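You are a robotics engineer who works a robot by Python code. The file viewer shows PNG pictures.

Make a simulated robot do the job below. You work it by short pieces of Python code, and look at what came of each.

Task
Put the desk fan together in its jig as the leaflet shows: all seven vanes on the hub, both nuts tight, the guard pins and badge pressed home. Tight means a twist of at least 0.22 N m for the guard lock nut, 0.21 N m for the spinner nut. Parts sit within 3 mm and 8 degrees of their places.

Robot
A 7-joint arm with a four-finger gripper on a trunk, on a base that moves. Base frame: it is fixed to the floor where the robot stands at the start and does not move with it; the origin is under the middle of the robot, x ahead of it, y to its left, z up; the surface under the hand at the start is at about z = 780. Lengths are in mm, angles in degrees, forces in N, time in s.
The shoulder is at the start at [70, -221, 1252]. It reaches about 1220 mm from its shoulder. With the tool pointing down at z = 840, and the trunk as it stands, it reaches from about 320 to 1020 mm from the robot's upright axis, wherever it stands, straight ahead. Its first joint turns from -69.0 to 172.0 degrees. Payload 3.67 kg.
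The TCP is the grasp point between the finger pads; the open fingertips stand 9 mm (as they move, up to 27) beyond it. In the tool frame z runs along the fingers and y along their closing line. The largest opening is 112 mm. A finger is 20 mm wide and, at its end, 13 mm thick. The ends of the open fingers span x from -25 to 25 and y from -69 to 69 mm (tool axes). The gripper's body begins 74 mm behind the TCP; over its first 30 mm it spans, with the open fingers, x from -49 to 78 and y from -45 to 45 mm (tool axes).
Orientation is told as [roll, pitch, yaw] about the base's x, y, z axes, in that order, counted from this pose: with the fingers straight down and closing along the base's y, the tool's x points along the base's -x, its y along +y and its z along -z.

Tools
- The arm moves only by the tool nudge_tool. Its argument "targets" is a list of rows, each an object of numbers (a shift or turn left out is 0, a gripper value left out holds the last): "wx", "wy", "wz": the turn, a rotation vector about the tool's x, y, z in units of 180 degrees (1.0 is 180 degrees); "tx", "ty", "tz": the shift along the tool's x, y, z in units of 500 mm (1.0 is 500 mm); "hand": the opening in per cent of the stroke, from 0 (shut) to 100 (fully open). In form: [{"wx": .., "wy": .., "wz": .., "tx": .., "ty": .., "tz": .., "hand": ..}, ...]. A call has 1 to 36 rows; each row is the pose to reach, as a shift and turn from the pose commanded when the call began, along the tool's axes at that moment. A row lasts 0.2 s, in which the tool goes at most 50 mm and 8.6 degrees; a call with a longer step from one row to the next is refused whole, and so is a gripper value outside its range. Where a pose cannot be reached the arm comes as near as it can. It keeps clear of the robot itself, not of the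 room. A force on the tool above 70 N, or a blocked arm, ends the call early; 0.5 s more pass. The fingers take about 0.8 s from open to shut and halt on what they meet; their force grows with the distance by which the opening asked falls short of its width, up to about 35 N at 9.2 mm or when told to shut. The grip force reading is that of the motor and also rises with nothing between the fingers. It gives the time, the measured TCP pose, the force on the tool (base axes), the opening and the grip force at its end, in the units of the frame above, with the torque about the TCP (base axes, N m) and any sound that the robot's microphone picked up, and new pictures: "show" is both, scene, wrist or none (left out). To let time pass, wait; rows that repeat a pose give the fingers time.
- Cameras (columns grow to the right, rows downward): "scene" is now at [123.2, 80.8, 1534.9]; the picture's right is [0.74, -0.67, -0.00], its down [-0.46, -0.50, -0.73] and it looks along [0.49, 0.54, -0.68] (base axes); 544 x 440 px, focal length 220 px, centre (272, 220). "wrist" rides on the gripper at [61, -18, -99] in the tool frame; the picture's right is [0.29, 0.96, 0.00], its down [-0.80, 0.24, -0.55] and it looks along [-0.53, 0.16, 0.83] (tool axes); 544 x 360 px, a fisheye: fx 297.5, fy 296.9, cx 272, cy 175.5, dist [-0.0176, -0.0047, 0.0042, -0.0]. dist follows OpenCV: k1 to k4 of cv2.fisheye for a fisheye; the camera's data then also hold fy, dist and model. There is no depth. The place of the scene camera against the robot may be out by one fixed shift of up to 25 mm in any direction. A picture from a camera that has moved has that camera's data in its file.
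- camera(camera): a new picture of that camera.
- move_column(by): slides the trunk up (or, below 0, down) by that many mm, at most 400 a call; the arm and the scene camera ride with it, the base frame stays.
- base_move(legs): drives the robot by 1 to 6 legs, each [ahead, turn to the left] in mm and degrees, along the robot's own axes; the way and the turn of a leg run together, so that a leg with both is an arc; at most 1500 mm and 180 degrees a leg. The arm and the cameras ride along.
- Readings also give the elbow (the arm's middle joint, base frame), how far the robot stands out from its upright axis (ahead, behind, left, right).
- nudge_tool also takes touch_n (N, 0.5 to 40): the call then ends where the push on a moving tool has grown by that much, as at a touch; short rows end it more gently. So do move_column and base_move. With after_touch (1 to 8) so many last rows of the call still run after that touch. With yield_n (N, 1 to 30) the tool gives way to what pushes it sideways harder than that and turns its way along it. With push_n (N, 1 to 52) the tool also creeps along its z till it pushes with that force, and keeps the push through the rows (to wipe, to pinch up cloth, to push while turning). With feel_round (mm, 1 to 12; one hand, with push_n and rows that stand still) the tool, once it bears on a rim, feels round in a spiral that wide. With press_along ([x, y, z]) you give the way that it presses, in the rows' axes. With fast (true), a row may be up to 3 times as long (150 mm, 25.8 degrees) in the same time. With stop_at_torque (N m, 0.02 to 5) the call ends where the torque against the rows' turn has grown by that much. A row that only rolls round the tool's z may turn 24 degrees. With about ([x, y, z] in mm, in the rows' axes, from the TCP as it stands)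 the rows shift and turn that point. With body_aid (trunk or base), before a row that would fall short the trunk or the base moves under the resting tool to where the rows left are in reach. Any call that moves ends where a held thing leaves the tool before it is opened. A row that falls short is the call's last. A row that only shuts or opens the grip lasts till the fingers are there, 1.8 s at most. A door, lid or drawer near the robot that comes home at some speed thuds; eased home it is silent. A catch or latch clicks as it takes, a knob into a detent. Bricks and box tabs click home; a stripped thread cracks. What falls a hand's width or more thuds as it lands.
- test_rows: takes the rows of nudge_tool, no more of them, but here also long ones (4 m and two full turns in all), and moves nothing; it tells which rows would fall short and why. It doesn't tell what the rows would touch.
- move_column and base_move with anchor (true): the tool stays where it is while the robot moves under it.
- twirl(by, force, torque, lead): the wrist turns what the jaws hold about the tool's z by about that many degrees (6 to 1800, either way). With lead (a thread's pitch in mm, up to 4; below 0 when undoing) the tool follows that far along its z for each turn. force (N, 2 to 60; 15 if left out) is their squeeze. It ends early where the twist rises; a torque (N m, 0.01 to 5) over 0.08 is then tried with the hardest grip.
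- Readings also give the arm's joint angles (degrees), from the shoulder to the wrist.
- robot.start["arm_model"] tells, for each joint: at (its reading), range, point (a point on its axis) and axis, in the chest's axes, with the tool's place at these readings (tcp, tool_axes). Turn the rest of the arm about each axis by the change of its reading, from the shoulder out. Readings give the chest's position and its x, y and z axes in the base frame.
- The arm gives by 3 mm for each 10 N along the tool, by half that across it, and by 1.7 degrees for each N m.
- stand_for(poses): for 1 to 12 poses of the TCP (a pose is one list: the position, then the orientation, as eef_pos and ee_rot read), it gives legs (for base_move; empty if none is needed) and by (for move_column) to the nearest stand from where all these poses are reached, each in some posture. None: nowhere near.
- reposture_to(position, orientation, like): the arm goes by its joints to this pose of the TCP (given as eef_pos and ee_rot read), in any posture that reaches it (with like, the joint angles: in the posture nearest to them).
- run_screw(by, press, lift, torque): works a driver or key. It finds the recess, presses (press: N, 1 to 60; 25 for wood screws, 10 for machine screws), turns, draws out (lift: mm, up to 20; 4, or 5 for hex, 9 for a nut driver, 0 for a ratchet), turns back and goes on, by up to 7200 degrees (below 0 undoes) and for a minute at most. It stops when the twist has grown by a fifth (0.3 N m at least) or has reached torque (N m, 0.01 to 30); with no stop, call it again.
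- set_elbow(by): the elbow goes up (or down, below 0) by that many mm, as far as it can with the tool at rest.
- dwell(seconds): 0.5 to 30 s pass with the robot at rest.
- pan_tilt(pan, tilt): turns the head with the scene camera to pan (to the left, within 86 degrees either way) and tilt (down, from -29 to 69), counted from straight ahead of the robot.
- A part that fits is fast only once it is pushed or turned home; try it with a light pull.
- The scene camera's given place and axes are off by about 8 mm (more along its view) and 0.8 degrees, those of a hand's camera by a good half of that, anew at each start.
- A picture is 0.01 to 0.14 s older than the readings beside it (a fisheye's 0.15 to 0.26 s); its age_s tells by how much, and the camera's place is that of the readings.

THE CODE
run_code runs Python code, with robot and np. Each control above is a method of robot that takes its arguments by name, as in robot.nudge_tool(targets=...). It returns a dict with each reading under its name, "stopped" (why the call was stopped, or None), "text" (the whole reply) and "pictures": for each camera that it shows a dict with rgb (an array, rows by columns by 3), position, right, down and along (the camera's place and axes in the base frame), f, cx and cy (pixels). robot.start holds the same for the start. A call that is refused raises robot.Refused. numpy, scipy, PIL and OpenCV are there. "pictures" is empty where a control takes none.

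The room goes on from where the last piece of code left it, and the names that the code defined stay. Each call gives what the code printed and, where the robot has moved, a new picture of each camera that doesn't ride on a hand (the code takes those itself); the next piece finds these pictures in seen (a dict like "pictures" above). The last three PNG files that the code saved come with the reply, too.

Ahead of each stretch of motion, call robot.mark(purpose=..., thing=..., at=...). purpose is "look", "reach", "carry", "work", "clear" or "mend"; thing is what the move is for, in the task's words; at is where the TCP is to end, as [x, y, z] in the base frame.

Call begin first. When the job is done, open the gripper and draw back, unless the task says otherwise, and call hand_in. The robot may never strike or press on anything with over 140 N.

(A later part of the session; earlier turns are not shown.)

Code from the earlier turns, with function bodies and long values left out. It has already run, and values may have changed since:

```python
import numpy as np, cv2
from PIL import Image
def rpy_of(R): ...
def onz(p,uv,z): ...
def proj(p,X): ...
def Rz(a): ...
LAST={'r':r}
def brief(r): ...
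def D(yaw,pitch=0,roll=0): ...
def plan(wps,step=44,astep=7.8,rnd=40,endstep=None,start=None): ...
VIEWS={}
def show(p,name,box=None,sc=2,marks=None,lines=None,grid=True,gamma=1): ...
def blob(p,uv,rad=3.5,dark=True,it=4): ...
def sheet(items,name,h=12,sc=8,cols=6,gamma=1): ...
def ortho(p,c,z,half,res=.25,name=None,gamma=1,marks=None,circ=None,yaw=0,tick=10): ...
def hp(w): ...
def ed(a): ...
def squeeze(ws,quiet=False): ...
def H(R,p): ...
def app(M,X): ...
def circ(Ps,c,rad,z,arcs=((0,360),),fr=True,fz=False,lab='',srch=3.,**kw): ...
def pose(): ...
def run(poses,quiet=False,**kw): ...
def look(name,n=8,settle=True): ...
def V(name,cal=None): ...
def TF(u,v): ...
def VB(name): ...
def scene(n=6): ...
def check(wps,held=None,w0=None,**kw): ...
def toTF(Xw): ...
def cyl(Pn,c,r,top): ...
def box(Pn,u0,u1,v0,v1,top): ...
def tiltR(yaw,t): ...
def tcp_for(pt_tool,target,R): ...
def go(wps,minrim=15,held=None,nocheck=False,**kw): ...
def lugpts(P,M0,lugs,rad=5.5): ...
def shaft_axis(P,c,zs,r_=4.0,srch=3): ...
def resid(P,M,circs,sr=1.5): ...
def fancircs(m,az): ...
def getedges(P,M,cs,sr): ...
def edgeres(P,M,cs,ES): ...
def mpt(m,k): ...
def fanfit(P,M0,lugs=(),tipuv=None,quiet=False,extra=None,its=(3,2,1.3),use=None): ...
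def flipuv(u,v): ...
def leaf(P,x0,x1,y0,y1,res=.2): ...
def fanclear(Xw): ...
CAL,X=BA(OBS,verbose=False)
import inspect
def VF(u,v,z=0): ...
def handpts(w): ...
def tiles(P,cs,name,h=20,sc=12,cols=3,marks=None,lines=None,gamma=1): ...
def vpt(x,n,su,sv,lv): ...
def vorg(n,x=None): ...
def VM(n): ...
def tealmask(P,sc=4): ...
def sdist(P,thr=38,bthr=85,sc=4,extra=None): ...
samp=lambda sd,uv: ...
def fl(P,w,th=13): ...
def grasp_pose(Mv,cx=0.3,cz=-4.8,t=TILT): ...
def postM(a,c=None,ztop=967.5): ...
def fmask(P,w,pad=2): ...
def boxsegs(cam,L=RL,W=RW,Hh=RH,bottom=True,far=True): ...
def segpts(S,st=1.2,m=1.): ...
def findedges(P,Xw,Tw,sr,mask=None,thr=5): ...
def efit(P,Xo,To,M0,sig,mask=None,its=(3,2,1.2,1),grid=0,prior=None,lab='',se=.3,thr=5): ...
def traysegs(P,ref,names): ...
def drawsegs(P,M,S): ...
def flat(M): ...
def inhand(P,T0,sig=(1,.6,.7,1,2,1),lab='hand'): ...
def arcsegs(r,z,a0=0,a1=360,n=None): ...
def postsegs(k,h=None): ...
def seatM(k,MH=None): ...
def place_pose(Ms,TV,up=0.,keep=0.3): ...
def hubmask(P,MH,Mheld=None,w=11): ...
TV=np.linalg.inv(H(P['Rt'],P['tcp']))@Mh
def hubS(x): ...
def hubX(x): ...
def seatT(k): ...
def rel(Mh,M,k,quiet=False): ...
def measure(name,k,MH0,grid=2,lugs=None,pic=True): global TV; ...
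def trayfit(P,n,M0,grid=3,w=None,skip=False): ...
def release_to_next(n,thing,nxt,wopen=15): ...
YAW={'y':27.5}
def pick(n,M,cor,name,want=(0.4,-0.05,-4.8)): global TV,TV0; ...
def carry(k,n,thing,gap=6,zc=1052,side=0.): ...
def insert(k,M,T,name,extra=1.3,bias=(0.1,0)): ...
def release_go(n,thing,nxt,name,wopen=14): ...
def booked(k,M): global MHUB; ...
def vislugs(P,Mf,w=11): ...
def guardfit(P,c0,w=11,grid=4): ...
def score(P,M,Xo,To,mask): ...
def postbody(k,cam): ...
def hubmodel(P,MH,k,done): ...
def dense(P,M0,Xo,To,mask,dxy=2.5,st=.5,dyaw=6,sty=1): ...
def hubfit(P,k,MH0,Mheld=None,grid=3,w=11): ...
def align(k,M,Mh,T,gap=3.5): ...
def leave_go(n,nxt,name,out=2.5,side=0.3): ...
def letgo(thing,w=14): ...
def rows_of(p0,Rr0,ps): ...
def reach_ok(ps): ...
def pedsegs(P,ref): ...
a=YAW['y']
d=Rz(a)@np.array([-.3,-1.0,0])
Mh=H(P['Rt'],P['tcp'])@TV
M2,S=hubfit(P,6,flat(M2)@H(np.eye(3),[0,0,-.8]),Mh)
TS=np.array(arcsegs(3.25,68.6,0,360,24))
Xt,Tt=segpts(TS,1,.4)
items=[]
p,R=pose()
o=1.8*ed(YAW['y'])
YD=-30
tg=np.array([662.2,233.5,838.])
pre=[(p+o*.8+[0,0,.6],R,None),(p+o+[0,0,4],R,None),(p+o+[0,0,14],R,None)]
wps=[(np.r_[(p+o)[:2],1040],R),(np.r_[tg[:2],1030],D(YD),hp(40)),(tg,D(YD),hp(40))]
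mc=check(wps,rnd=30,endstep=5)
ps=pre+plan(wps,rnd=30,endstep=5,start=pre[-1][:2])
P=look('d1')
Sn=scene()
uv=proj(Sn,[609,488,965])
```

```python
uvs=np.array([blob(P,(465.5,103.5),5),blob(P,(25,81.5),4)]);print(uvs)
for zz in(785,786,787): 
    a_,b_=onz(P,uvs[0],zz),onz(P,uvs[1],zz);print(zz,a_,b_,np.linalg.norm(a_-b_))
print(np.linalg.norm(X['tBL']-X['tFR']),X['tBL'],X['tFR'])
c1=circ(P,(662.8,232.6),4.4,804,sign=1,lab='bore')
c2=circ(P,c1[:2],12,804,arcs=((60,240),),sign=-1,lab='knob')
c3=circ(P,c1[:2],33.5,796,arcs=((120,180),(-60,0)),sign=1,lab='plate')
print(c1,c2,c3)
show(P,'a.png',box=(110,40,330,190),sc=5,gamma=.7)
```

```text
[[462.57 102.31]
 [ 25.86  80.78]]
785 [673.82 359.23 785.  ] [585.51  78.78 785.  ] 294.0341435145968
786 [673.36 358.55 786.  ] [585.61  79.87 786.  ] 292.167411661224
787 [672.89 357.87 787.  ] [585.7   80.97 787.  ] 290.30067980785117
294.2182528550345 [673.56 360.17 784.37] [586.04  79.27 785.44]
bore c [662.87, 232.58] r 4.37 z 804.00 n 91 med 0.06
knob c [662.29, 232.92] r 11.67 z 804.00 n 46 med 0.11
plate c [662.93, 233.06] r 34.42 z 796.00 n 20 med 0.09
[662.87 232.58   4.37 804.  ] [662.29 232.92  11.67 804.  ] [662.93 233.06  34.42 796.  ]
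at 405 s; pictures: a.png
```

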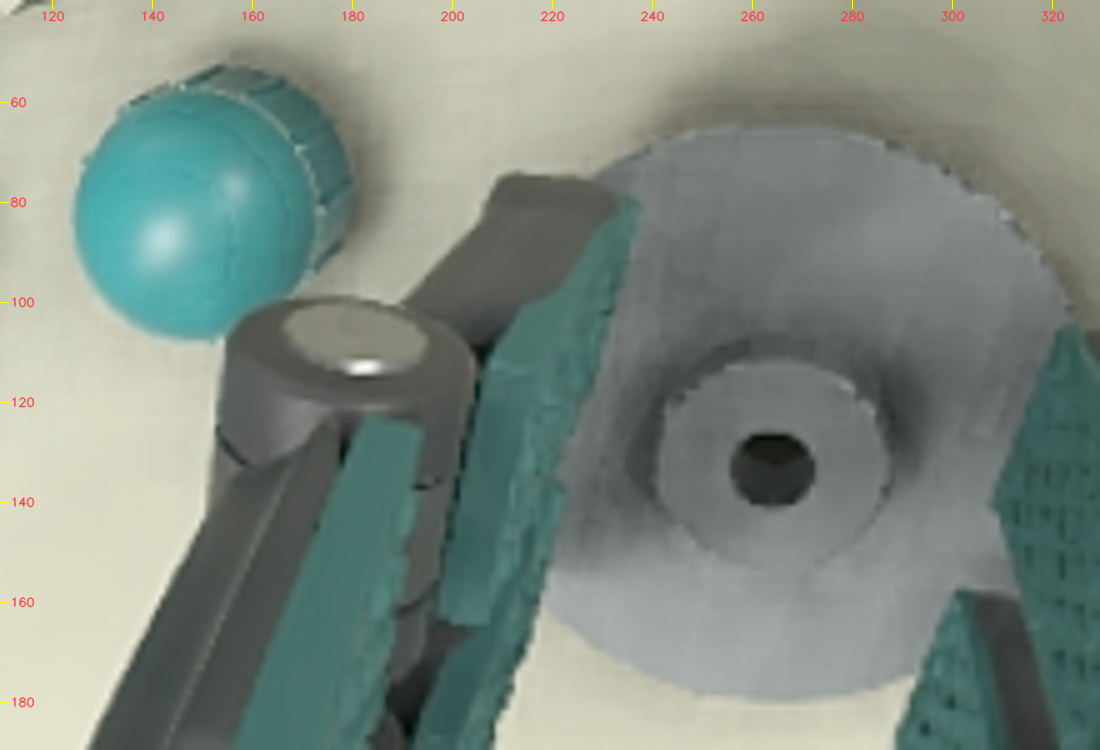

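```python
uvs=np.array([(465.5,103.5),(25,81.5)])
for zz in(785,786,787): print(zz,np.linalg.norm(onz(P,uvs[0],zz)-onz(P,uvs[1],zz)))
c1=circ(P,(662.8,232.6),4.4,805.8,sign=1,lab='bore')
tg=np.array([c1[0],c1[1],826.2])
r=go([(tg,D(YD),hp(32))],step=6,endstep=2,touch_n=5)
P=look('d2');show(P,'a.png',box=(200,50,340,200),sc=6,gamma=.7,lines=fl(P,P['w']))
c2=circ(P,c1[:2],4.4,805.8,sign=1,lab='bore')
```

```text
785 297.9097429269735
786 296.0184060913781
787 294.1270692557827
bore c [662.06, 232.83] r 4.32 z 805.80 n 91 med 0.05
4 rows; clearance rim/stand/shaft [ 63.04  74.04 169.04] at end [ 63.66  74.66 169.66] lowest 799.6
t 406.0 pos [662.0, 232.5, 825.3] rot [-0.2, 0.2, -30.1] F [0.3, -0.3, -0.9] M [0.0, -0.01, -0.01] w 31.4 gf 0.1 q [130, 58, 11, 113, -86, -43, 93] stop None
   > joints allow a turn about the tool's z of: [80.0, -260.0]
   cmd [662.06 232.83 826.2 ] [0.0, 0.0, -30.0] read-cmd [-0.39, 0.05, -0.21, -0.05, 0.28, -0.07]
bore c [660.6, 233.46] r 4.29 z 805.80 n 91 med 0.05
at 406 s; pictures: scene, a.png
```

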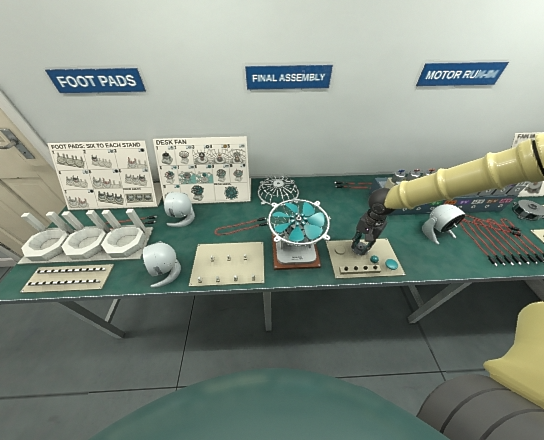

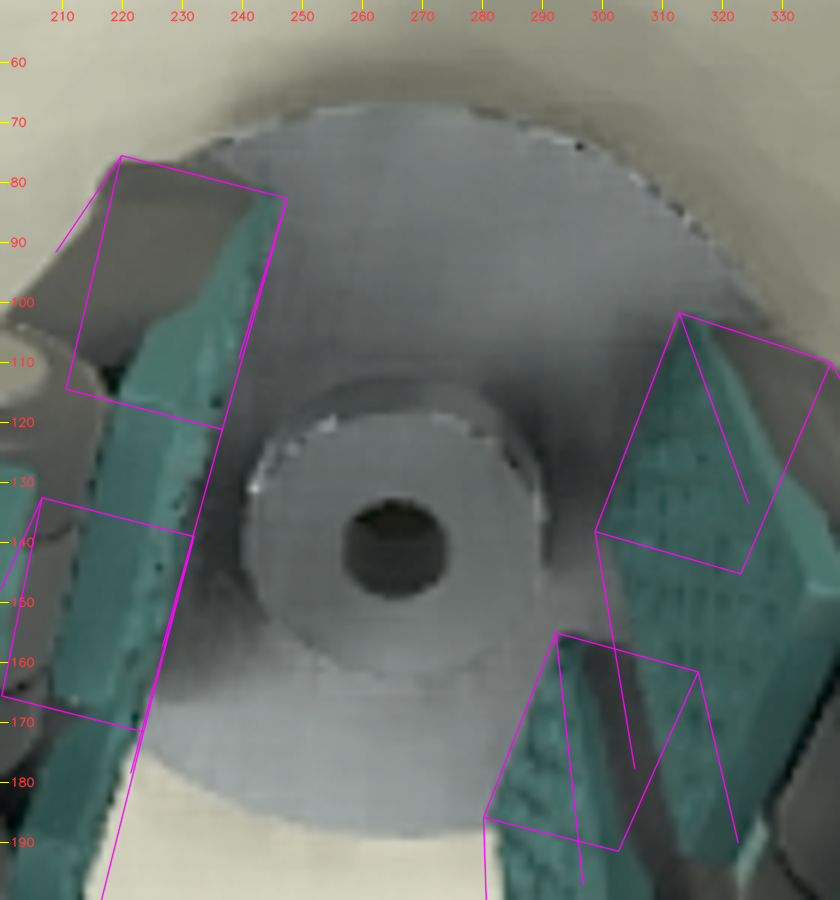

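```python
show(P,'a.png',gamma=.8)
S=np.array(arcsegs(34.2,-7,0,360,72)+arcsegs(4.35,0,0,360,24)*2+arcsegs(11.9,0,0,360,36));Xo,To=segpts(S,1.5,.5)
for nm in('d1','d2'):
    Q=V(nm);Md=efit(Q,Xo,To,H(np.eye(3),[661.5,233,805]),[3,3,4,.1,.1,.1],fmask(Q,Q['w']),grid=2,lab=nm,thr=3);print(Md[:3,3],'in tool',Q['Rt'].T@(Md[:3,3]-Q['tcp']))
    print(circ(Q,Md[:2,3],34.2,Md[2,3]-7,arcs=((125,175),(-55,-5)),sign=1,lab='plate'))
    print(circ(Q,Md[:2,3],19,Md[2,3]-12,lab='x') if 0 else '')
show(P,'b.png',box=(200,50,340,200),sc=6,gamma=.7,lines=drawsegs(P,Md,S))
tiles(P,[(490,108),(12,86)],'c.png',h=12,sc=14,cols=2)
```

```text
d1 dx [ 1.02 -0.3  -0.31  0.01  0.04 -0.  ] sd [0.11 0.05 0.26 0.1  0.1  0.1 ] n 210 / 312 med 0.22
[662.52 232.7  804.69] in tool [-0.68 -0.53 33.31]
plate c [662.55, 233.15] r 33.75 z 797.69 n 18 med 0.09
[662.55 233.15  33.75 797.69]

d2 dx [-0.78  0.43  0.48 -0.   -0.    0.  ] sd [0.09 0.04 0.2  0.1  0.1  0.1 ] n 200 / 312 med 0.25
[660.72 233.43 805.48] in tool [ 1.46 -0.15 20.72]
plate c [660.56, 233.77] r 33.22 z 798.48 n 17 med 0.08
[660.56 233.77  33.22 798.48]
at 406 s; pictures: b.png, t.png, c.png
```

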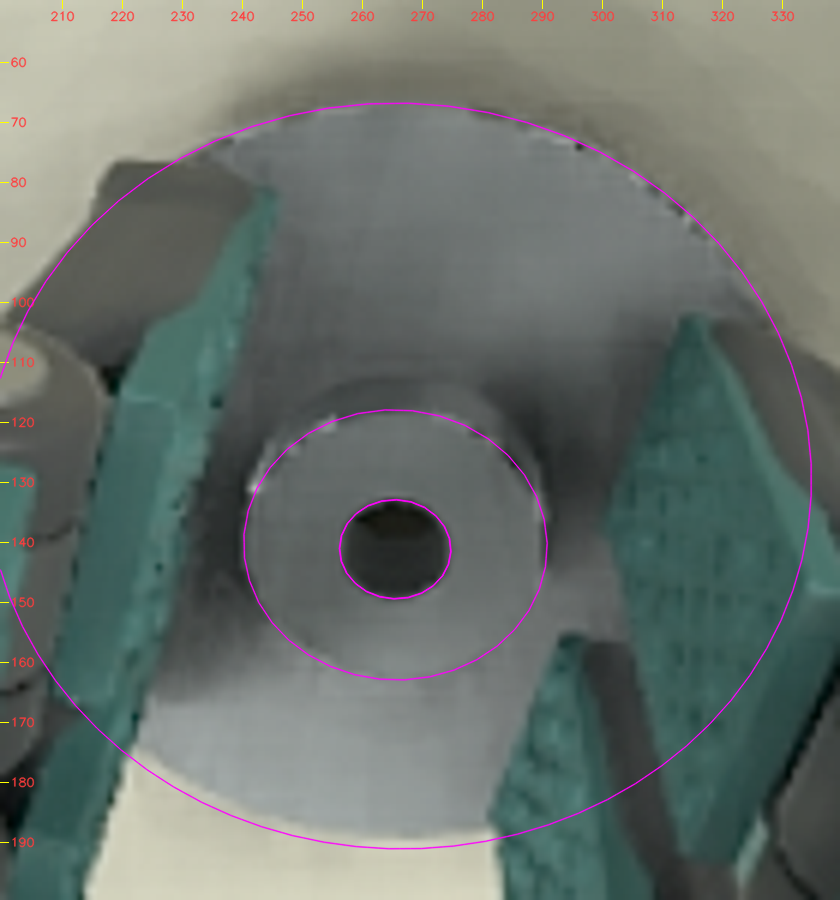

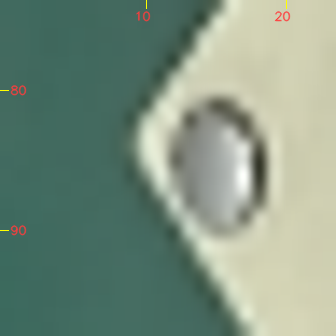

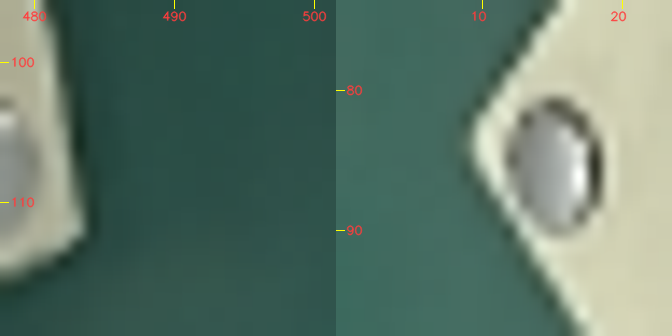

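```python
uvs=np.array([(477,107.3),(15.2,85.5)])
for zz in(784,785,786): print(zz,np.linalg.norm(onz(P,uvs[0],zz)-onz(P,uvs[1],zz)))
c2=circ(P,(661.5,233.1),4.4,803.6,sign=1,lab='bore')
r=run([(np.array([c2[0],c2[1],z]),D(YD)) for z in(824.8,823.4)],touch_n=5)
r=squeeze([25,20,15.5])
P=look('d3',settle=False);show(P,'a.png',box=(200,50,340,200),sc=6,gamma=.7)
for zt in(19,20,21):
    c=circ(P,c2[:2],4.4,P['tcp'][2]-zt,sign=1,lab='bore');print(zt,P['Rt'].T@(np.r_[c[:2],c[3]]-P['tcp']))
```

```text
784 299.40651389154544
785 297.36574762515323
786 295.3249813587611
bore c [661.66, 233.15] r 4.37 z 803.60 n 91 med 0.06
t 407.1 pos [660.8, 233.6, 824.9] rot [-0.1, 0.1, -30.1] F [-0.9, 1.6, 3.1] M [0.06, -0.05, 0.02] w 32.3 gf 0.1 q [129, 58, 11, 113, -86, -42, 93] stop None
   > joints allow a turn about the tool's z of: [80.0, -260.0]
   cmd [661.66 233.15 823.4 ] [0.0, 0.0, -30.0] read-cmd [-0.66, 0.09, 1.49, -0.02, 0.13, -0.11]
t 413.1 pos [661.3, 233.5, 824.7] rot [0.0, 0.2, -30.1] F [0.1, -0.7, 3.8] M [0.0, -0.04, 0.01] w 19.9 gf 14.3 q [129, 58, 11, 113, -86, -42, 94] stop None
   > mean force: [-0.2, 0.47, 3.85]
   > joints allow a turn about the tool's z of: [80.0, -260.0]
bore c [660.53, 233.57] r 4.24 z 804.40 n 91 med 0.05
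19 [ 1.19 -0.2  19.  ]
bore c [661.02, 233.43] r 4.27 z 803.40 n 91 med 0.05
20 [ 0.7  -0.08 20.  ]
bore c [661.51, 233.28] r 4.31 z 802.40 n 91 med 0.05
21 [ 0.2   0.04 21.  ]
at 413 s; pictures: scene, a.png
```

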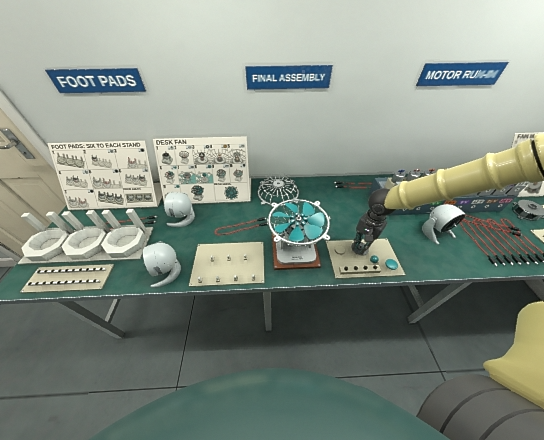

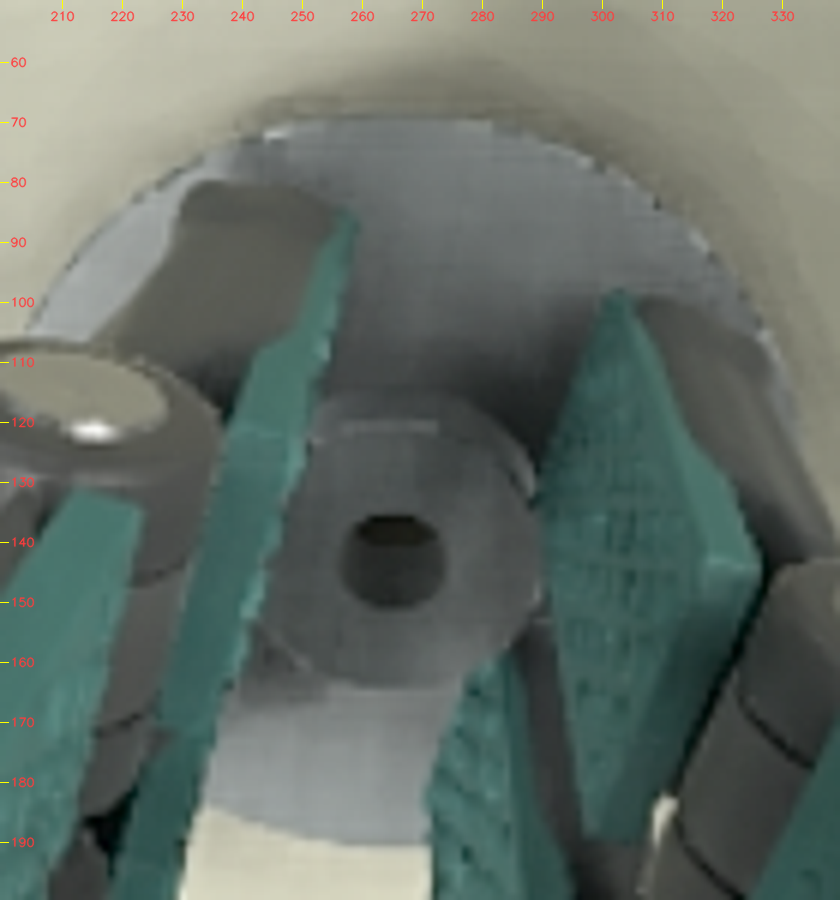

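```python
DPTS=np.array([(34*np.cos(a),34*np.sin(a),z) for a in np.radians(np.arange(0,360,20)) for z in(27,31)]+[(0,0,31)])
p,R=pose();tg=np.array([608.6,488.2,1029.])
robot.mark(purpose='carry',thing='clamp disc',at=[608.6,488.2,999.])
wps=[(np.r_[p[:2],1048],R),(np.r_[tg[:2],1048],R),(tg,R)]
r=go(wps,held=DPTS,rnd=25,endstep=4)
P=look('d4')
Mg,S=guardfit(P,[608.6,487.8,922.5],w=20)
tip=app(Mg,np.array([-.1,.3,69]));print('tip',tip,'in tool',P['Rt'].T@(tip-P['tcp']))
c=circ(P,P['tcp'][:2],4.35,P['tcp'][2]-20.7,sign=1,lab='bore');print(P['Rt'].T@(np.r_[c[:2],c[3]]-P['tcp']))
show(P,'a.png',gamma=.8,lines=drawsegs(P,Mg,S))
```

```text
16 rows; clearance rim/stand/shaft [45. 73.  7.] at end [65.79 73.    7.  ] lowest 798.4
t 416.7 pos [608.3, 490.7, 1027.0] rot [0.1, 0.0, -30.1] F [0.3, 0.5, 0.0] M [-0.03, 0.02, 0.0] w 19.9 gf 14.0 q [137, 36, 28, 119, -65, -51, 108] stop None
   > joints allow a turn about the tool's z of: [140.0, -280.0]
   cmd [ 608.6  488.2 1029. ] [0.0, 0.0, -30.0] read-cmd [0.55, 2.1, -1.61, 0.06, -0.02, -0.1]
guard dx [-2.29 -1.36  1.38  0.12 -0.05  0.08] sd [0.07 0.06 0.06 0.12 0.12 0.06] n 210 / 472 med 0.12
tip [606.55 486.01 992.88] in tool [ 0.68 -2.93 36.12]
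bore c [608.34, 488.18] r 4.24 z 1008.30 n 88 med 0.11
[ 0.21 -0.15 20.7 ]
at 417 s; pictures: scene, a.png
```

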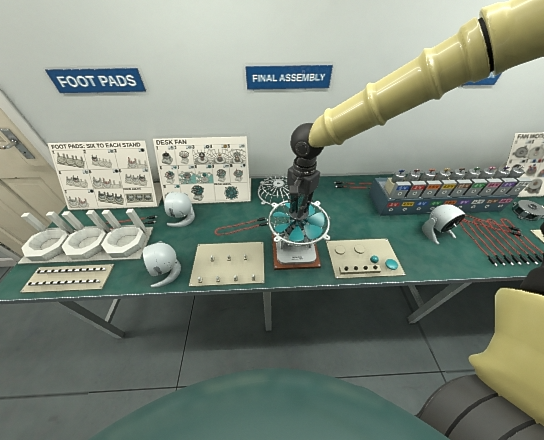

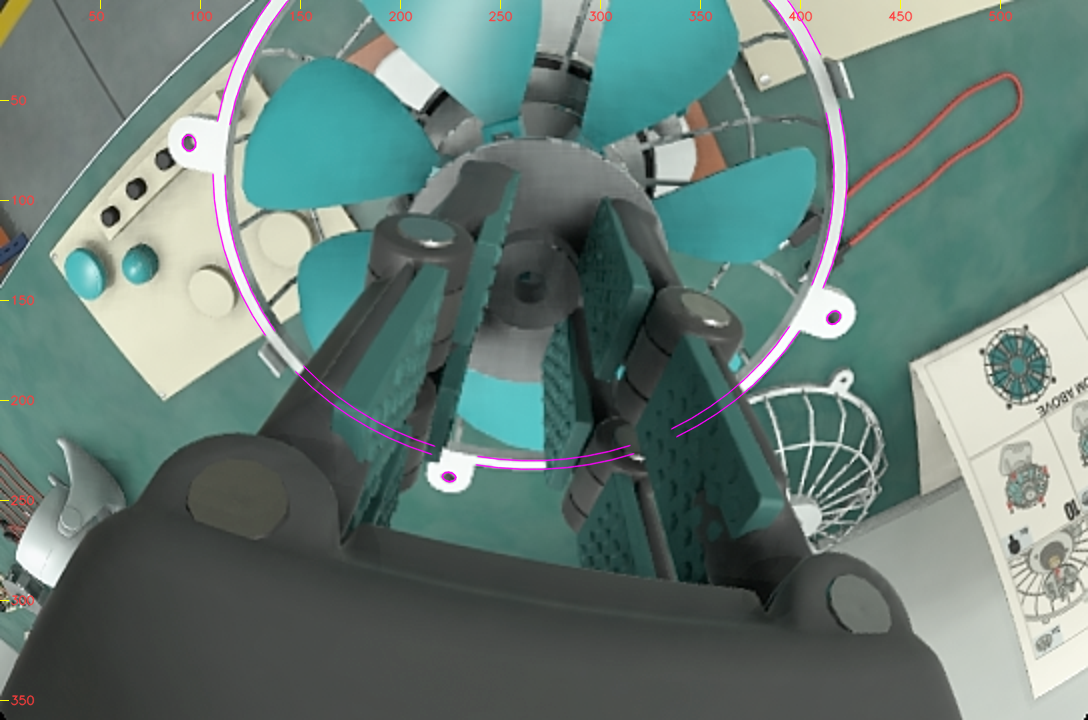

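```python
def tipmeas(name,c0,w,tz=69):
    P=look(name);Mg,S=guardfit(P,c0,w=w,grid=3);tip=app(Mg,np.array([-.1,.3,tz]));tt=P['Rt'].T@(tip-P['tcp']);print('tip',tip,'in tool',tt);return P,Mg,tt
p,R=pose();d=R@np.array([.5,-2.6,2.5])
r=run([(p+d*.6,R),(p+d,R)])
P,Mg,tt=tipmeas('d5',Mg[:3,3],20)
```

```text
t 417.9 pos [607.6, 487.4, 1025.6] rot [0.0, 0.2, -30.0] F [-0.2, -0.3, -0.2] M [0.03, 0.03, -0.06] w 19.9 gf 14.9 q [137, 36, 28, 119, -65, -50, 108] stop None
   > joints allow a turn about the tool's z of: [140.0, -280.0]
   cmd [ 606.87  486.2  1026.5 ] [0.0, 0.0, -30.0] read-cmd [0.82, 1.78, -1.21, 0.08, 0.13, -0.03]
guard dx [ 0.89  0.19 -0.45  0.07 -0.17  0.05] sd [0.07 0.06 0.06 0.12 0.11 0.06] n 208 / 472 med 0.13
tip [607.21 486.43 992.43] in tool [-0.18  0.38 34.07]
at 418 s; pictures: scene
```

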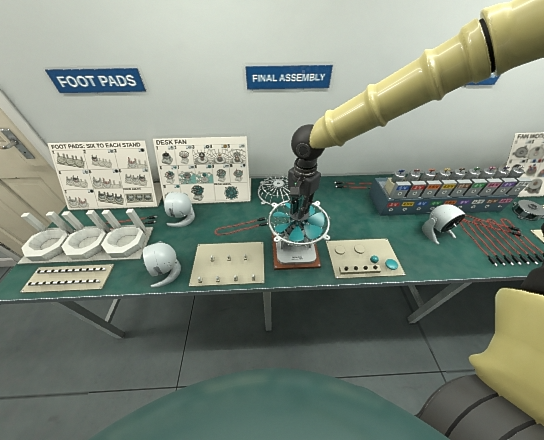

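```python
p,R=pose();d=R@np.array([-.25,.4,0])
r=run([(p+d+[0,0,-z],R) for z in(1.5,3.5,5.5,8,11,14,17,20,22.5,24.5,26)],touch_n=5)
P,Mg,tt=tipmeas('d6',Mg[:3,3]-[0,0,.5],20);brief(LAST['r'])
show(P,'a.png',box=(190,40,350,210),sc=5,gamma=.7)
```

```text
t 420.6 pos [607.5, 486.9, 1009.4] rot [0.1, 0.1, -30.0] F [2.3, 0.7, 0.8] M [0.02, -0.08, -0.01] w 19.9 gf 13.8 q [136, 36, 27, 119, -66, -49, 109] stop stopped in row 9: the force on the tool changed by as much as was asked; the commanded pose now lies on the row's line, as far along as the tool got
   > joints allow a turn about the tool's z of: [150.0, -280.0]
   > stopped in row 9: the force on the tool changed by as much as was asked; the commanded pose now lies on the row's line, as far along as the tool got
   cmd [ 607.28  486.42 1009.88] [0.0, 0.0, -30.0] read-cmd [-0.08, 0.05, 0.02, 0.13, 0.05, -0.05]
guard dx [-0.42  1.05 -0.45  0.05  0.05  0.09] sd [0.07 0.06 0.06 0.11 0.1  0.06] n 207 / 472 med 0.12
tip [606.77 487.44 991.48] in tool [ 0.96  0.63 18.4 ]
t 421.1 pos [607.5, 486.9, 1009.4] rot [0.1, 0.1, -30.0] F [2.7, 1.5, 1.8] M [0.02, -0.08, 0.01] w 19.9 gf 14.5 q [136, 36, 27, 119, -66, -49, 109] stop None
   > mean force: [1.98, 1.22, 1.4]
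at 421 s; pictures: scene, a.png
```

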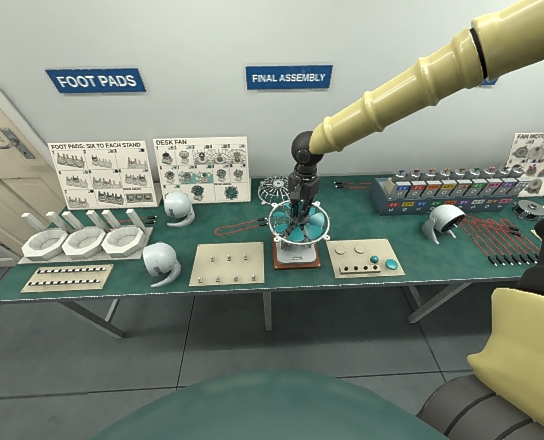

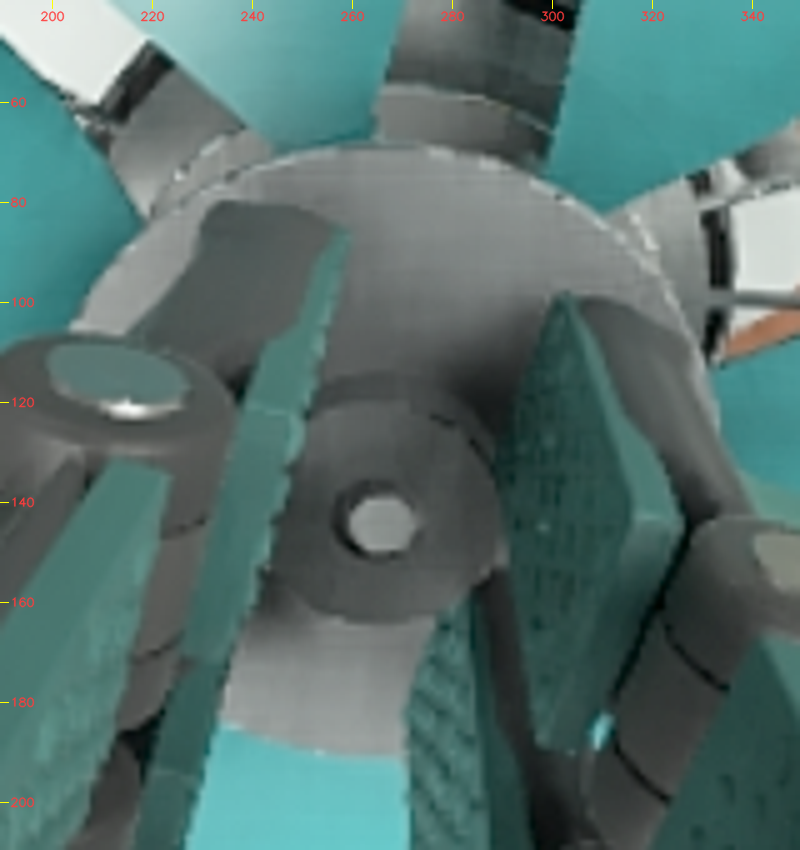

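```python
p,R=pose();d=np.array([.5,.35,0])
r=run([(p+d+[0,0,-z],R) for z in(1,3,5,7,8.5,9.8)],yield_n=2)
P,Mg,tt=tipmeas('d7',Mg[:3,3],20);brief(LAST['r'])
show(P,'a.png',box=(190,40,350,210),sc=5,gamma=.7)
```

```text
t 422.6 pos [607.3, 488.5, 1001.6] rot [0.1, 0.0, -30.0] F [2.8, -0.2, 2.1] M [-0.01, -0.07, 0.02] w 19.9 gf 14.4 q [135, 35, 27, 119, -67, -48, 109] stop None
   > joints allow a turn about the tool's z of: [150.0, -280.0]
   cmd [ 607.78  486.77 1000.08] [0.0, 0.0, -30.0] read-cmd [0.24, 1.12, 0.81, 0.03, -0.05, -0.0]
guard dx [ 0.5  -0.1  -0.71  0.07  0.    0.04] sd [0.07 0.06 0.05 0.1  0.09 0.05] n 211 / 472 med 0.12
tip [607.24 487.44 990.77] in tool [0.81 0.31 9.31]
t 423.3 pos [607.3, 488.5, 1001.5] rot [0.1, 0.0, -30.0] F [2.9, -0.3, 1.6] M [-0.03, -0.07, -0.01] w 19.9 gf 14.2 q [135, 35, 27, 119, -67, -48, 109] stop None
   > mean force: [3.1, -0.3, 1.03]
at 423 s; pictures: scene, a.png
```

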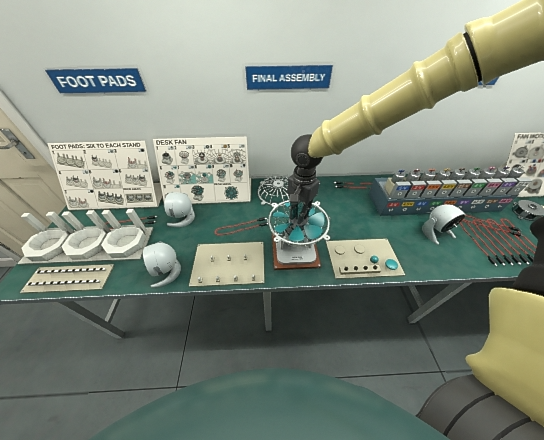

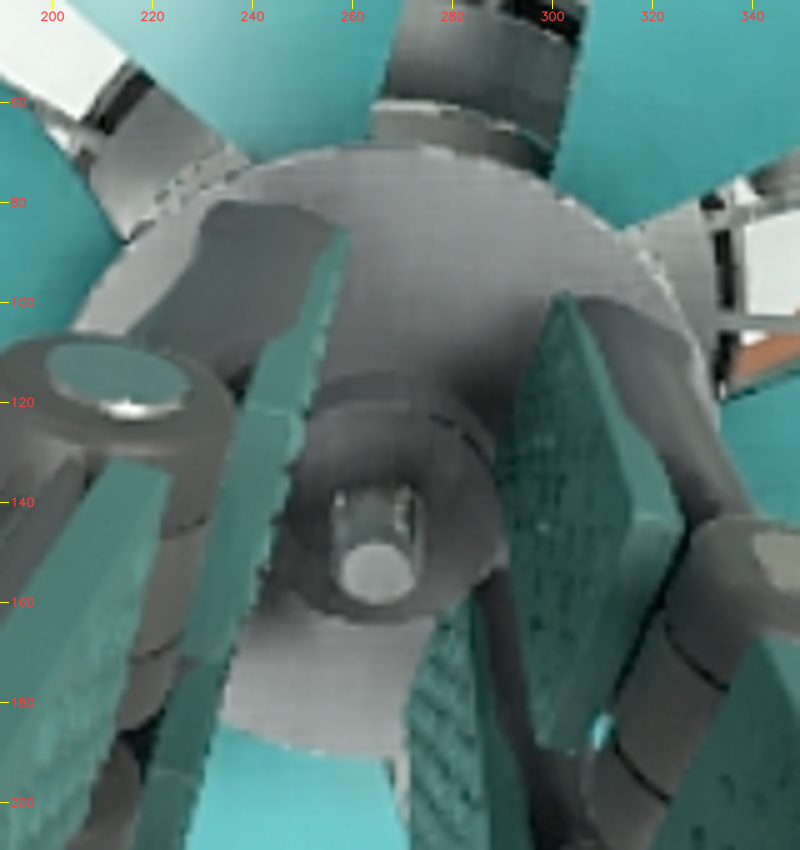

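```python
for nm in('d6','d7'):
    Q=V(nm);Mq,_=guardfit(Q,Mg[:3,3],w=20,grid=2)
    for tz in(68,68.6,69.2):
        c=circ(Q,app(Mq,np.array([0,0,tz]))[:2],3.25,app(Mq,np.array([0,0,tz]))[2],sign=-1,lab='tip');print(nm,tz,'guard frame',app(np.linalg.inv(Mq),np.r_[c[:2],c[3]]),'tool',Q['Rt'].T@(np.r_[c[:2],c[3]]-Q['tcp']))
p,R=pose();d=np.array([.6,0,0])
r=run([(p+d+[0,0,-1],R),(p+d+[0,0,-2.2],R)])
P,Mg,tt=tipmeas('d8',Mg[:3,3],20);brief(LAST['r'])
```

```text
guard dx [-0.5   0.1   0.71  0.05  0.05  0.1 ] sd [0.07 0.06 0.06 0.11 0.1  0.06] n 207 / 472 med 0.12
tip c [607.1, 487.05] r 3.00 z 990.47 n 91 med 0.09
d6 68 guard frame [ 0.11 -0.16 68.  ] tool [ 0.47  0.45 19.4 ]
tip c [606.8, 487.13] r 2.98 z 991.07 n 91 med 0.09
d6 68.6 guard frame [-0.16 -0.   68.6 ] tool [ 0.77  0.38 18.8 ]
tip c [606.5, 487.22] r 2.97 z 991.67 n 91 med 0.09
d6 69.2 guard frame [-0.42  0.16 69.2 ] tool [ 1.08  0.3  18.2 ]
guard dx [-0.   -0.   -0.    0.07  0.01  0.04] sd [0.07 0.06 0.05 0.1  0.09 0.05] n 211 / 472 med 0.12
tip c [607.72, 487.06] r 3.10 z 989.76 n 91 med 0.05
d7 68 guard frame [ 0.27 -0.18 68.  ] tool [ 0.21  0.22 10.31]
tip c [607.39, 487.16] r 3.08 z 990.36 n 91 med 0.05
d7 68.6 guard frame [-0.02 -0.01 68.6 ] tool [0.53 0.14 9.71]
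tip c [607.07, 487.25] r 3.07 z 990.96 n 91 med 0.05
d7 69.2 guard frame [-0.31  0.17 69.2 ] tool [0.86 0.06 9.11]
t 423.9 pos [607.4, 488.4, 1001.2] rot [0.0, 0.1, -30.0] F [0.6, -0.5, 6.8] M [0.01, 0.0, -0.02] w 19.9 gf 14.1 q [135, 35, 27, 119, -67, -48, 109] stop None
   > joints allow a turn about the tool's z of: [150.0, -280.0]
   cmd [608.38 486.77 997.88] [0.0, 0.0, -30.0] read-cmd [-0.43, 1.14, 2.67, 0.03, 0.14, -0.01]
guard dx [ 0.7  -0.09 -1.94  0.09 -0.15  0.07] sd [0.07 0.06 0.05 0.1  0.09 0.06] n 212 / 472 med 0.12
tip [607.76 487.45 988.83] in tool [0.88 0.28 9.05]
t 424.4 pos [607.4, 488.3, 1001.2] rot [0.0, 0.1, -30.0] F [-0.2, 0.0, 6.5] M [0.02, 0.02, -0.01] w 19.9 gf 14.4 q [135, 35, 27, 119, -67, -48, 109] stop None
   > mean force: [0.22, -0.26, 5.96]
at 424 s; pictures: scene
```

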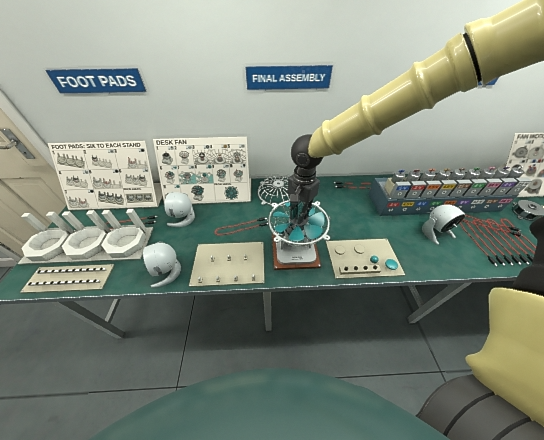

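```python
TIPG=np.array([.25,-.3,68.])
sp=np.array([620.6,181.5,795]);L=[]
for nm in VIEWS:
    Q=V(nm);uv=proj(Q,sp);dd=np.linalg.norm(Q['position']-sp)
    if 25<uv[0]<520 and 20<uv[1]<290 and dd<330 and not fmask(Q,Q.get('w',112) or 112,0)[int(uv[1]),int(uv[0])]:L.append((nm,round(dd),round(rpy_of(Q['Rt'])[2]),uv.round()))
print(L)
T_=[]
for nm,_,_,uv in L[:12]:
    show(V(nm),'t.png',box=(uv[0]-45,uv[1]-45,uv[0]+45,uv[1]+45),sc=4,gamma=.8);t=np.array(Image.open('t.png'));cv2.putText(t,nm,(150,350),0,.7,(255,0,255),2);T_.append(t)
while len(T_)%4:T_.append(T_[0]*0)
Image.fromarray(np.vstack([np.hstack(T_[i:i+4]) for i in range(0,len(T_),4)])).save('a.png')
show(V('d1'),'b.png',box=(15,0,200,140),sc=6,gamma=.8)
```

```text
[('n1', 227, 120, array([305., 174.])), ('b1', 220, 15, array([96., 75.])), ('b2', 221, 14, array([97., 77.])), ('b3', 284, 14, array([147.,  57.])), ('k1', 193, 15, array([91., 26.])), ('k2', 176, 15, array([56., 69.])), ('d1', 165, -30, array([153.,  79.])), ('d2', 154, -30, array([146.,  85.])), ('d3', 152, -30, array([143.,  88.]))]
at 424 s; pictures: t.png, a.png, b.png
```

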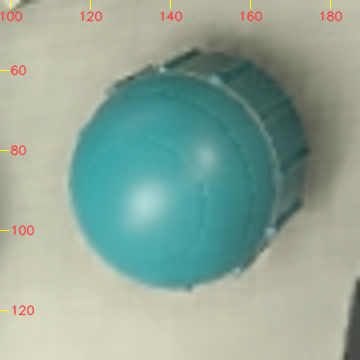

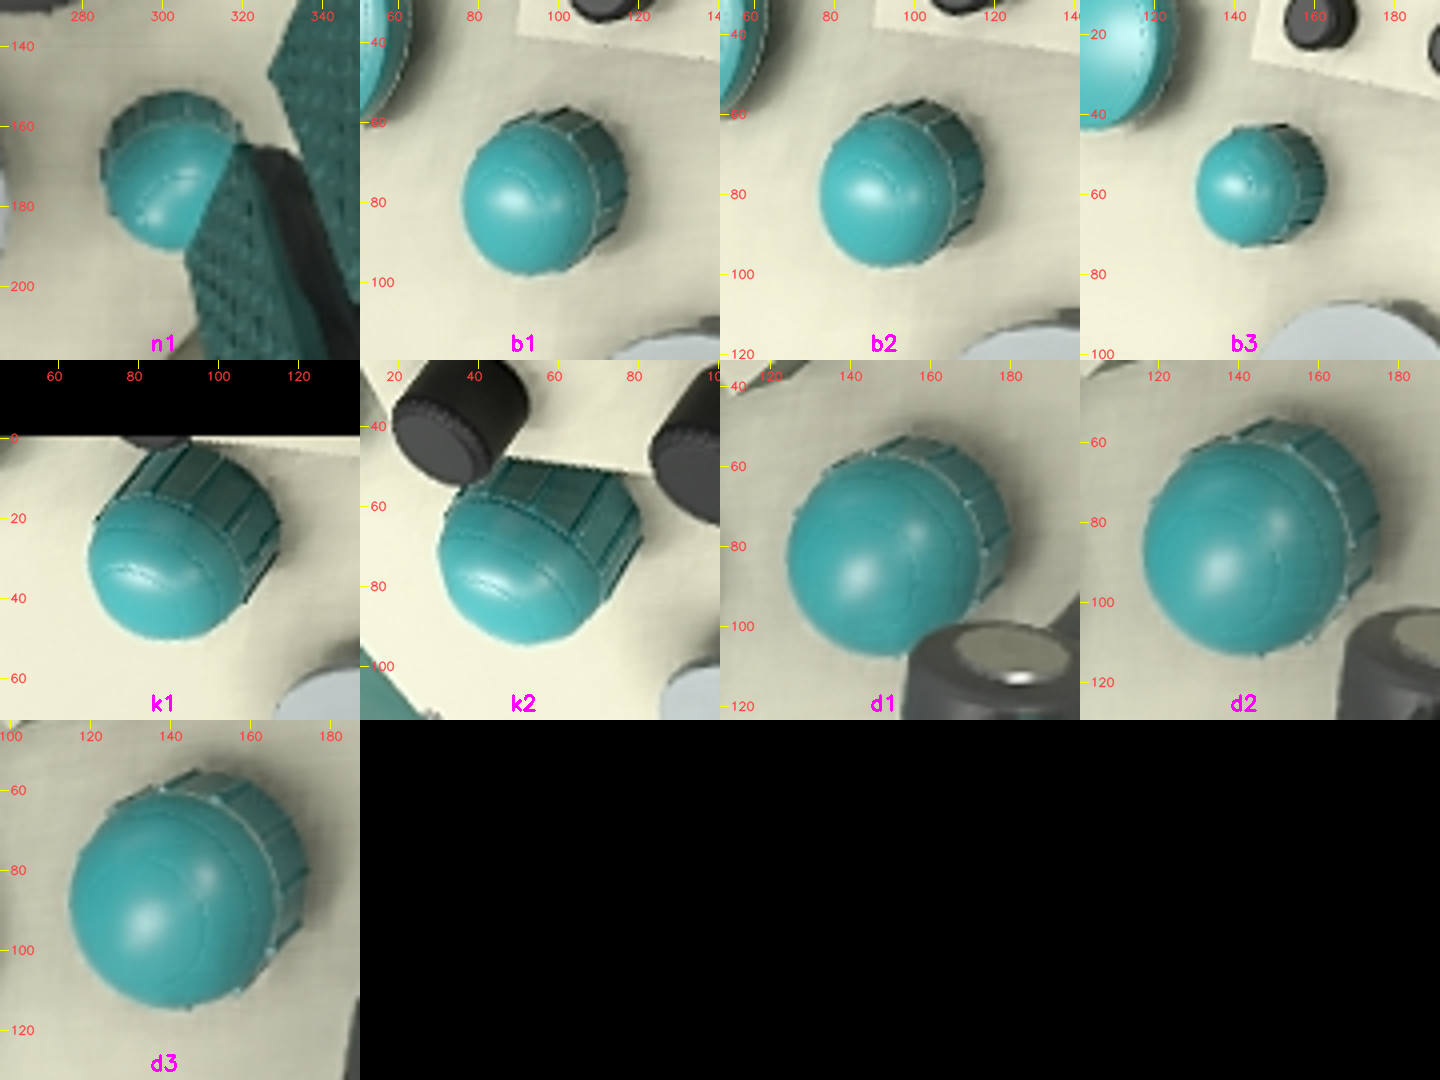

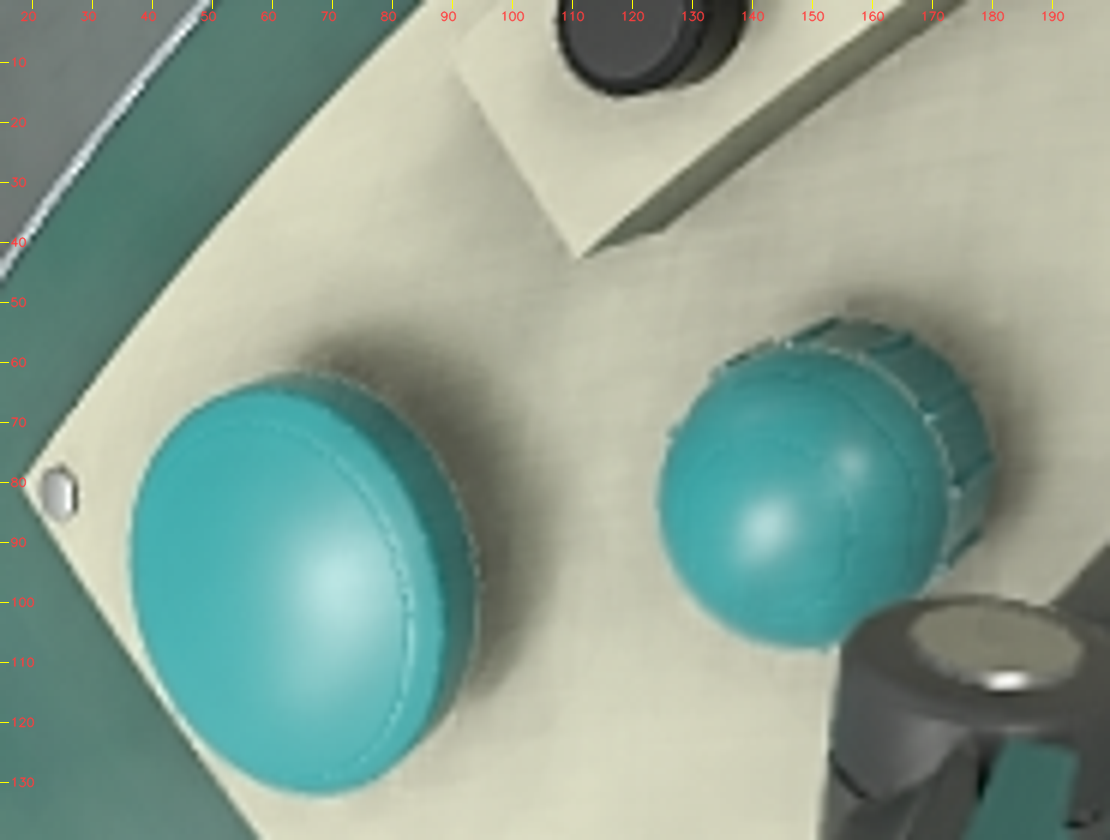

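```python
Q1=V('d2');Q2=VB('k1');Q3=VB('b1')
def azof(Q,c): return np.degrees(np.arctan2(Q['position'][1]-c[1],Q['position'][0]-c[0]))
ims=[]
for Q,zt in((Q1,786),(Q2,784.5),(Q3,784.5)):
    ims.append(ortho(Q,(620,183),zt,30,res=.15,gamma=.8,yaw=0))
Image.fromarray(np.hstack(ims)).save('a.png')
ims=[]
for Q,zt in((Q1,786),(Q2,784.5),(Q3,784.5)):
    ims.append(ortho(Q,(620,183),zt+15,30,res=.15,gamma=.8,yaw=0))
Image.fromarray(np.hstack(ims)).save('b.png')
print([ (azof(Q,(620,183)),Q['position']) for Q in(Q1,Q2,Q3)])
```

```text
[(np.float64(106.23594518100226), array([600.17, 251.1 , 930.71])), (np.float64(155.08338179190994), array([476.93, 249.46, 903.04])), (np.float64(138.50882840945928), array([526.32, 265.86, 974.51]))]
at 424 s; pictures: a.png, b.png
```

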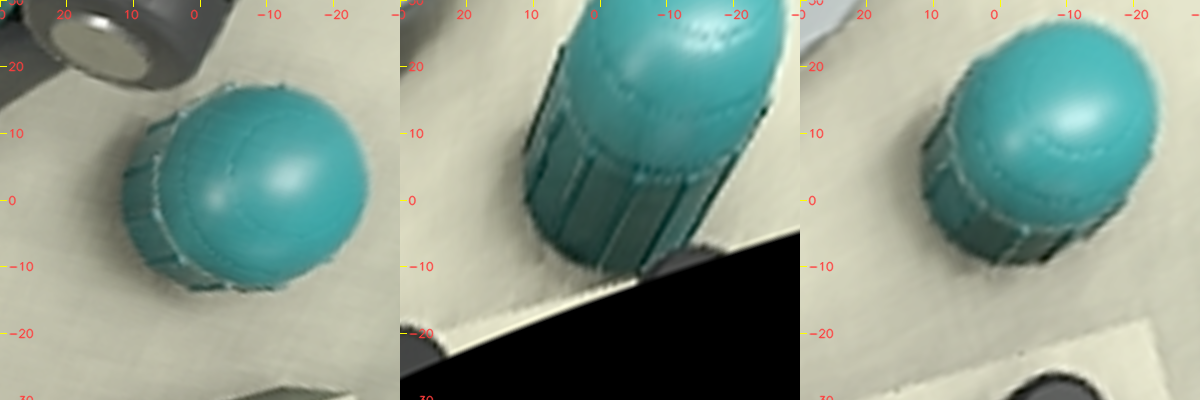

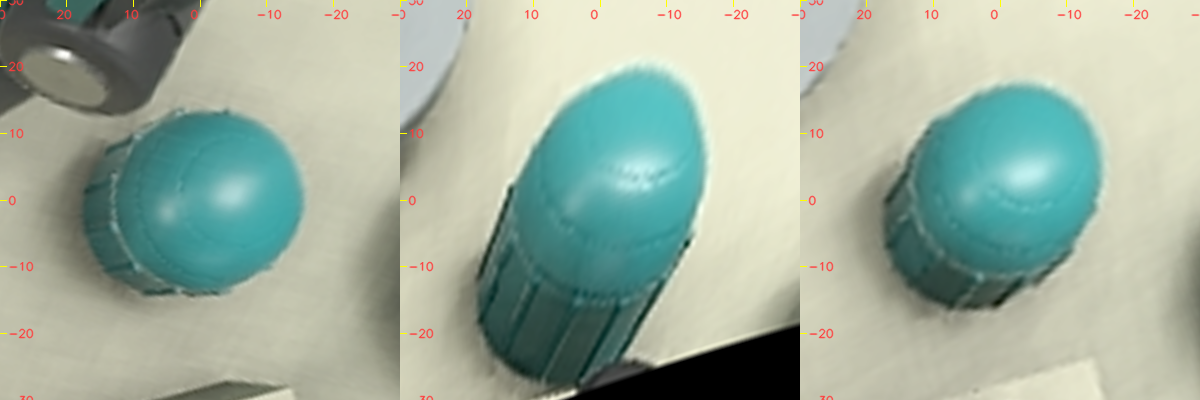

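```python
bd=TF(-56,-93);print(bd)
Ls=[]
for nm in VIEWS:
    Q=V(nm);b3=np.r_[bd[:2],795];uv=proj(Q,b3);dd=np.linalg.norm(Q['position']-b3)
    if 25<uv[0]<520 and 20<uv[1]<290 and dd<420 and not fmask(Q,Q.get('w',112) or 112,0)[int(uv[1]),int(uv[0])]:Ls.append((nm,round(dd),round(azof(Q,bd))))
print(Ls)
ims=[ortho(Q,bd,z,40,res=.2,gamma=.8,yaw=15) for Q,z in((V('d1'),798),(V('d2'),797),(VB('b3'),796))]
Image.fromarray(np.hstack(ims)).save('a.png')
ortho(V('d1'),(620.5,181.3),801.5,70,res=.2,name='b.png',yaw=15)
spc=np.array([620.6,181.3]);print(toTF(spc))
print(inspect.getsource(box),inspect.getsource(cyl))
```

```text
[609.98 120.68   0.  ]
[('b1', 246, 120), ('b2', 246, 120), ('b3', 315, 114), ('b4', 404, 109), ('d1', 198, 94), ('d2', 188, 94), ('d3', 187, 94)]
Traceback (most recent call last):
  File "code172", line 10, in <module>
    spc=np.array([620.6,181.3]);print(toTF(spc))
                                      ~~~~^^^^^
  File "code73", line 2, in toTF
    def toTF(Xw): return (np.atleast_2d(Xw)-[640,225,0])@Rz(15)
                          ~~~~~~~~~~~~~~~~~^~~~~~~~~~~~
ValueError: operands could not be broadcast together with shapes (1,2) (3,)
at 424 s; pictures: a.png, b.png
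```

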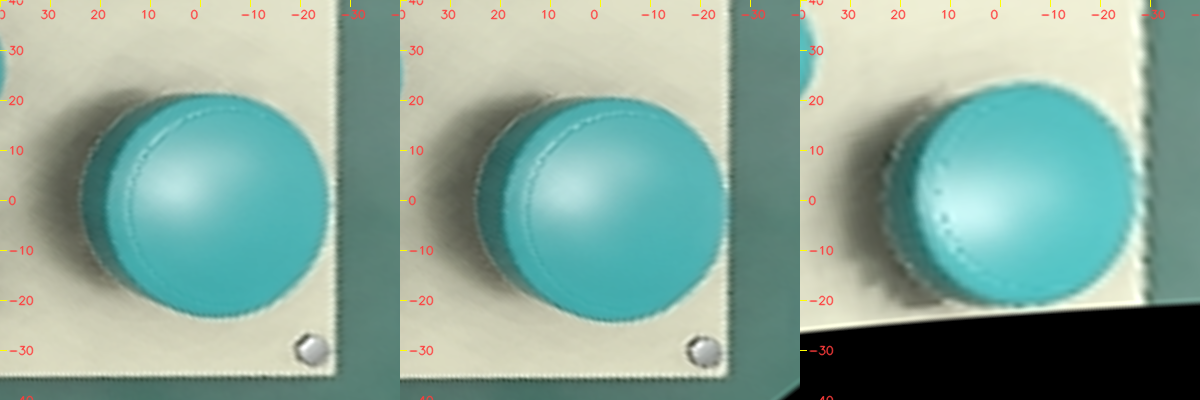

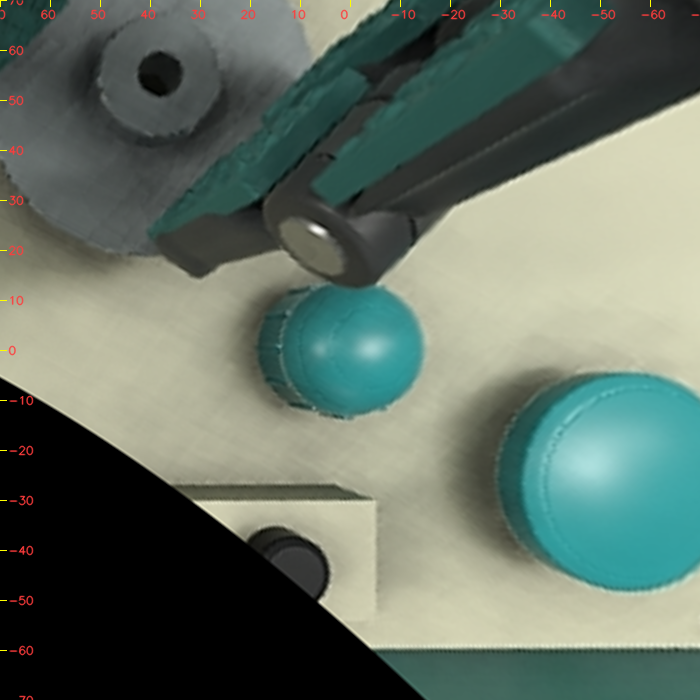

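```python
p,R=pose();robot.mark(purpose='clear',thing='clamp disc',at=[float(p[0]),float(p[1]),1040.])
r=run([(p+[0,0,1.5],R,hp(26)),(p+[0,0,2.5],R,hp(34))])
YS=8;tg=np.r_[spc,838.]
robot.mark(purpose='reach',thing='spinner nut',at=[620.6,181.3,815.])
p,R=pose()
r=go([(np.r_[p[:2],1042],R),(np.r_[spc,1030],D(YS),hp(35)),(tg,D(YS),hp(35))],rnd=20,endstep=5)
P=look('s1');show(P,'a.png',gamma=.8);ortho(P,spc,798,50,res=.12,name='b.png',yaw=YS)
```

```text
t 425.0 pos [607.3, 487.7, 1000.8] rot [0.0, 0.1, -30.0] F [0.2, 0.7, 1.3] M [-0.01, -0.02, 0.02] w 33.1 gf 0.1 q [135, 35, 27, 119, -67, -48, 109] stop None
   > joints allow a turn about the tool's z of: [150.0, -280.0]
   cmd [ 608.38  486.77 1000.38] [0.0, 0.0, -30.0] read-cmd [-1.1, 1.31, -0.19, 0.06, 0.09, -0.04]
16 rows; clearance rim/stand/shaft [37.95 55.01  9.66] at end [146.13 157.13 248.04] lowest 811.5
t 429.1 pos [620.4, 181.2, 838.1] rot [-0.1, 0.2, 7.8] F [-0.1, -1.4, -0.8] M [-0.02, 0.01, 0.01] w 35.3 gf 0.0 q [142, 64, -1, 119, -90, -44, 55] stop None
   > joints allow a turn about the tool's z of: [250.0, -220.0]
   cmd [620.6 181.3 838. ] [0.0, 0.0, 8.0] read-cmd [0.01, 0.09, 0.75, -0.12, 0.17, -0.14]
at 430 s; pictures: scene, a.png, b.png
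```

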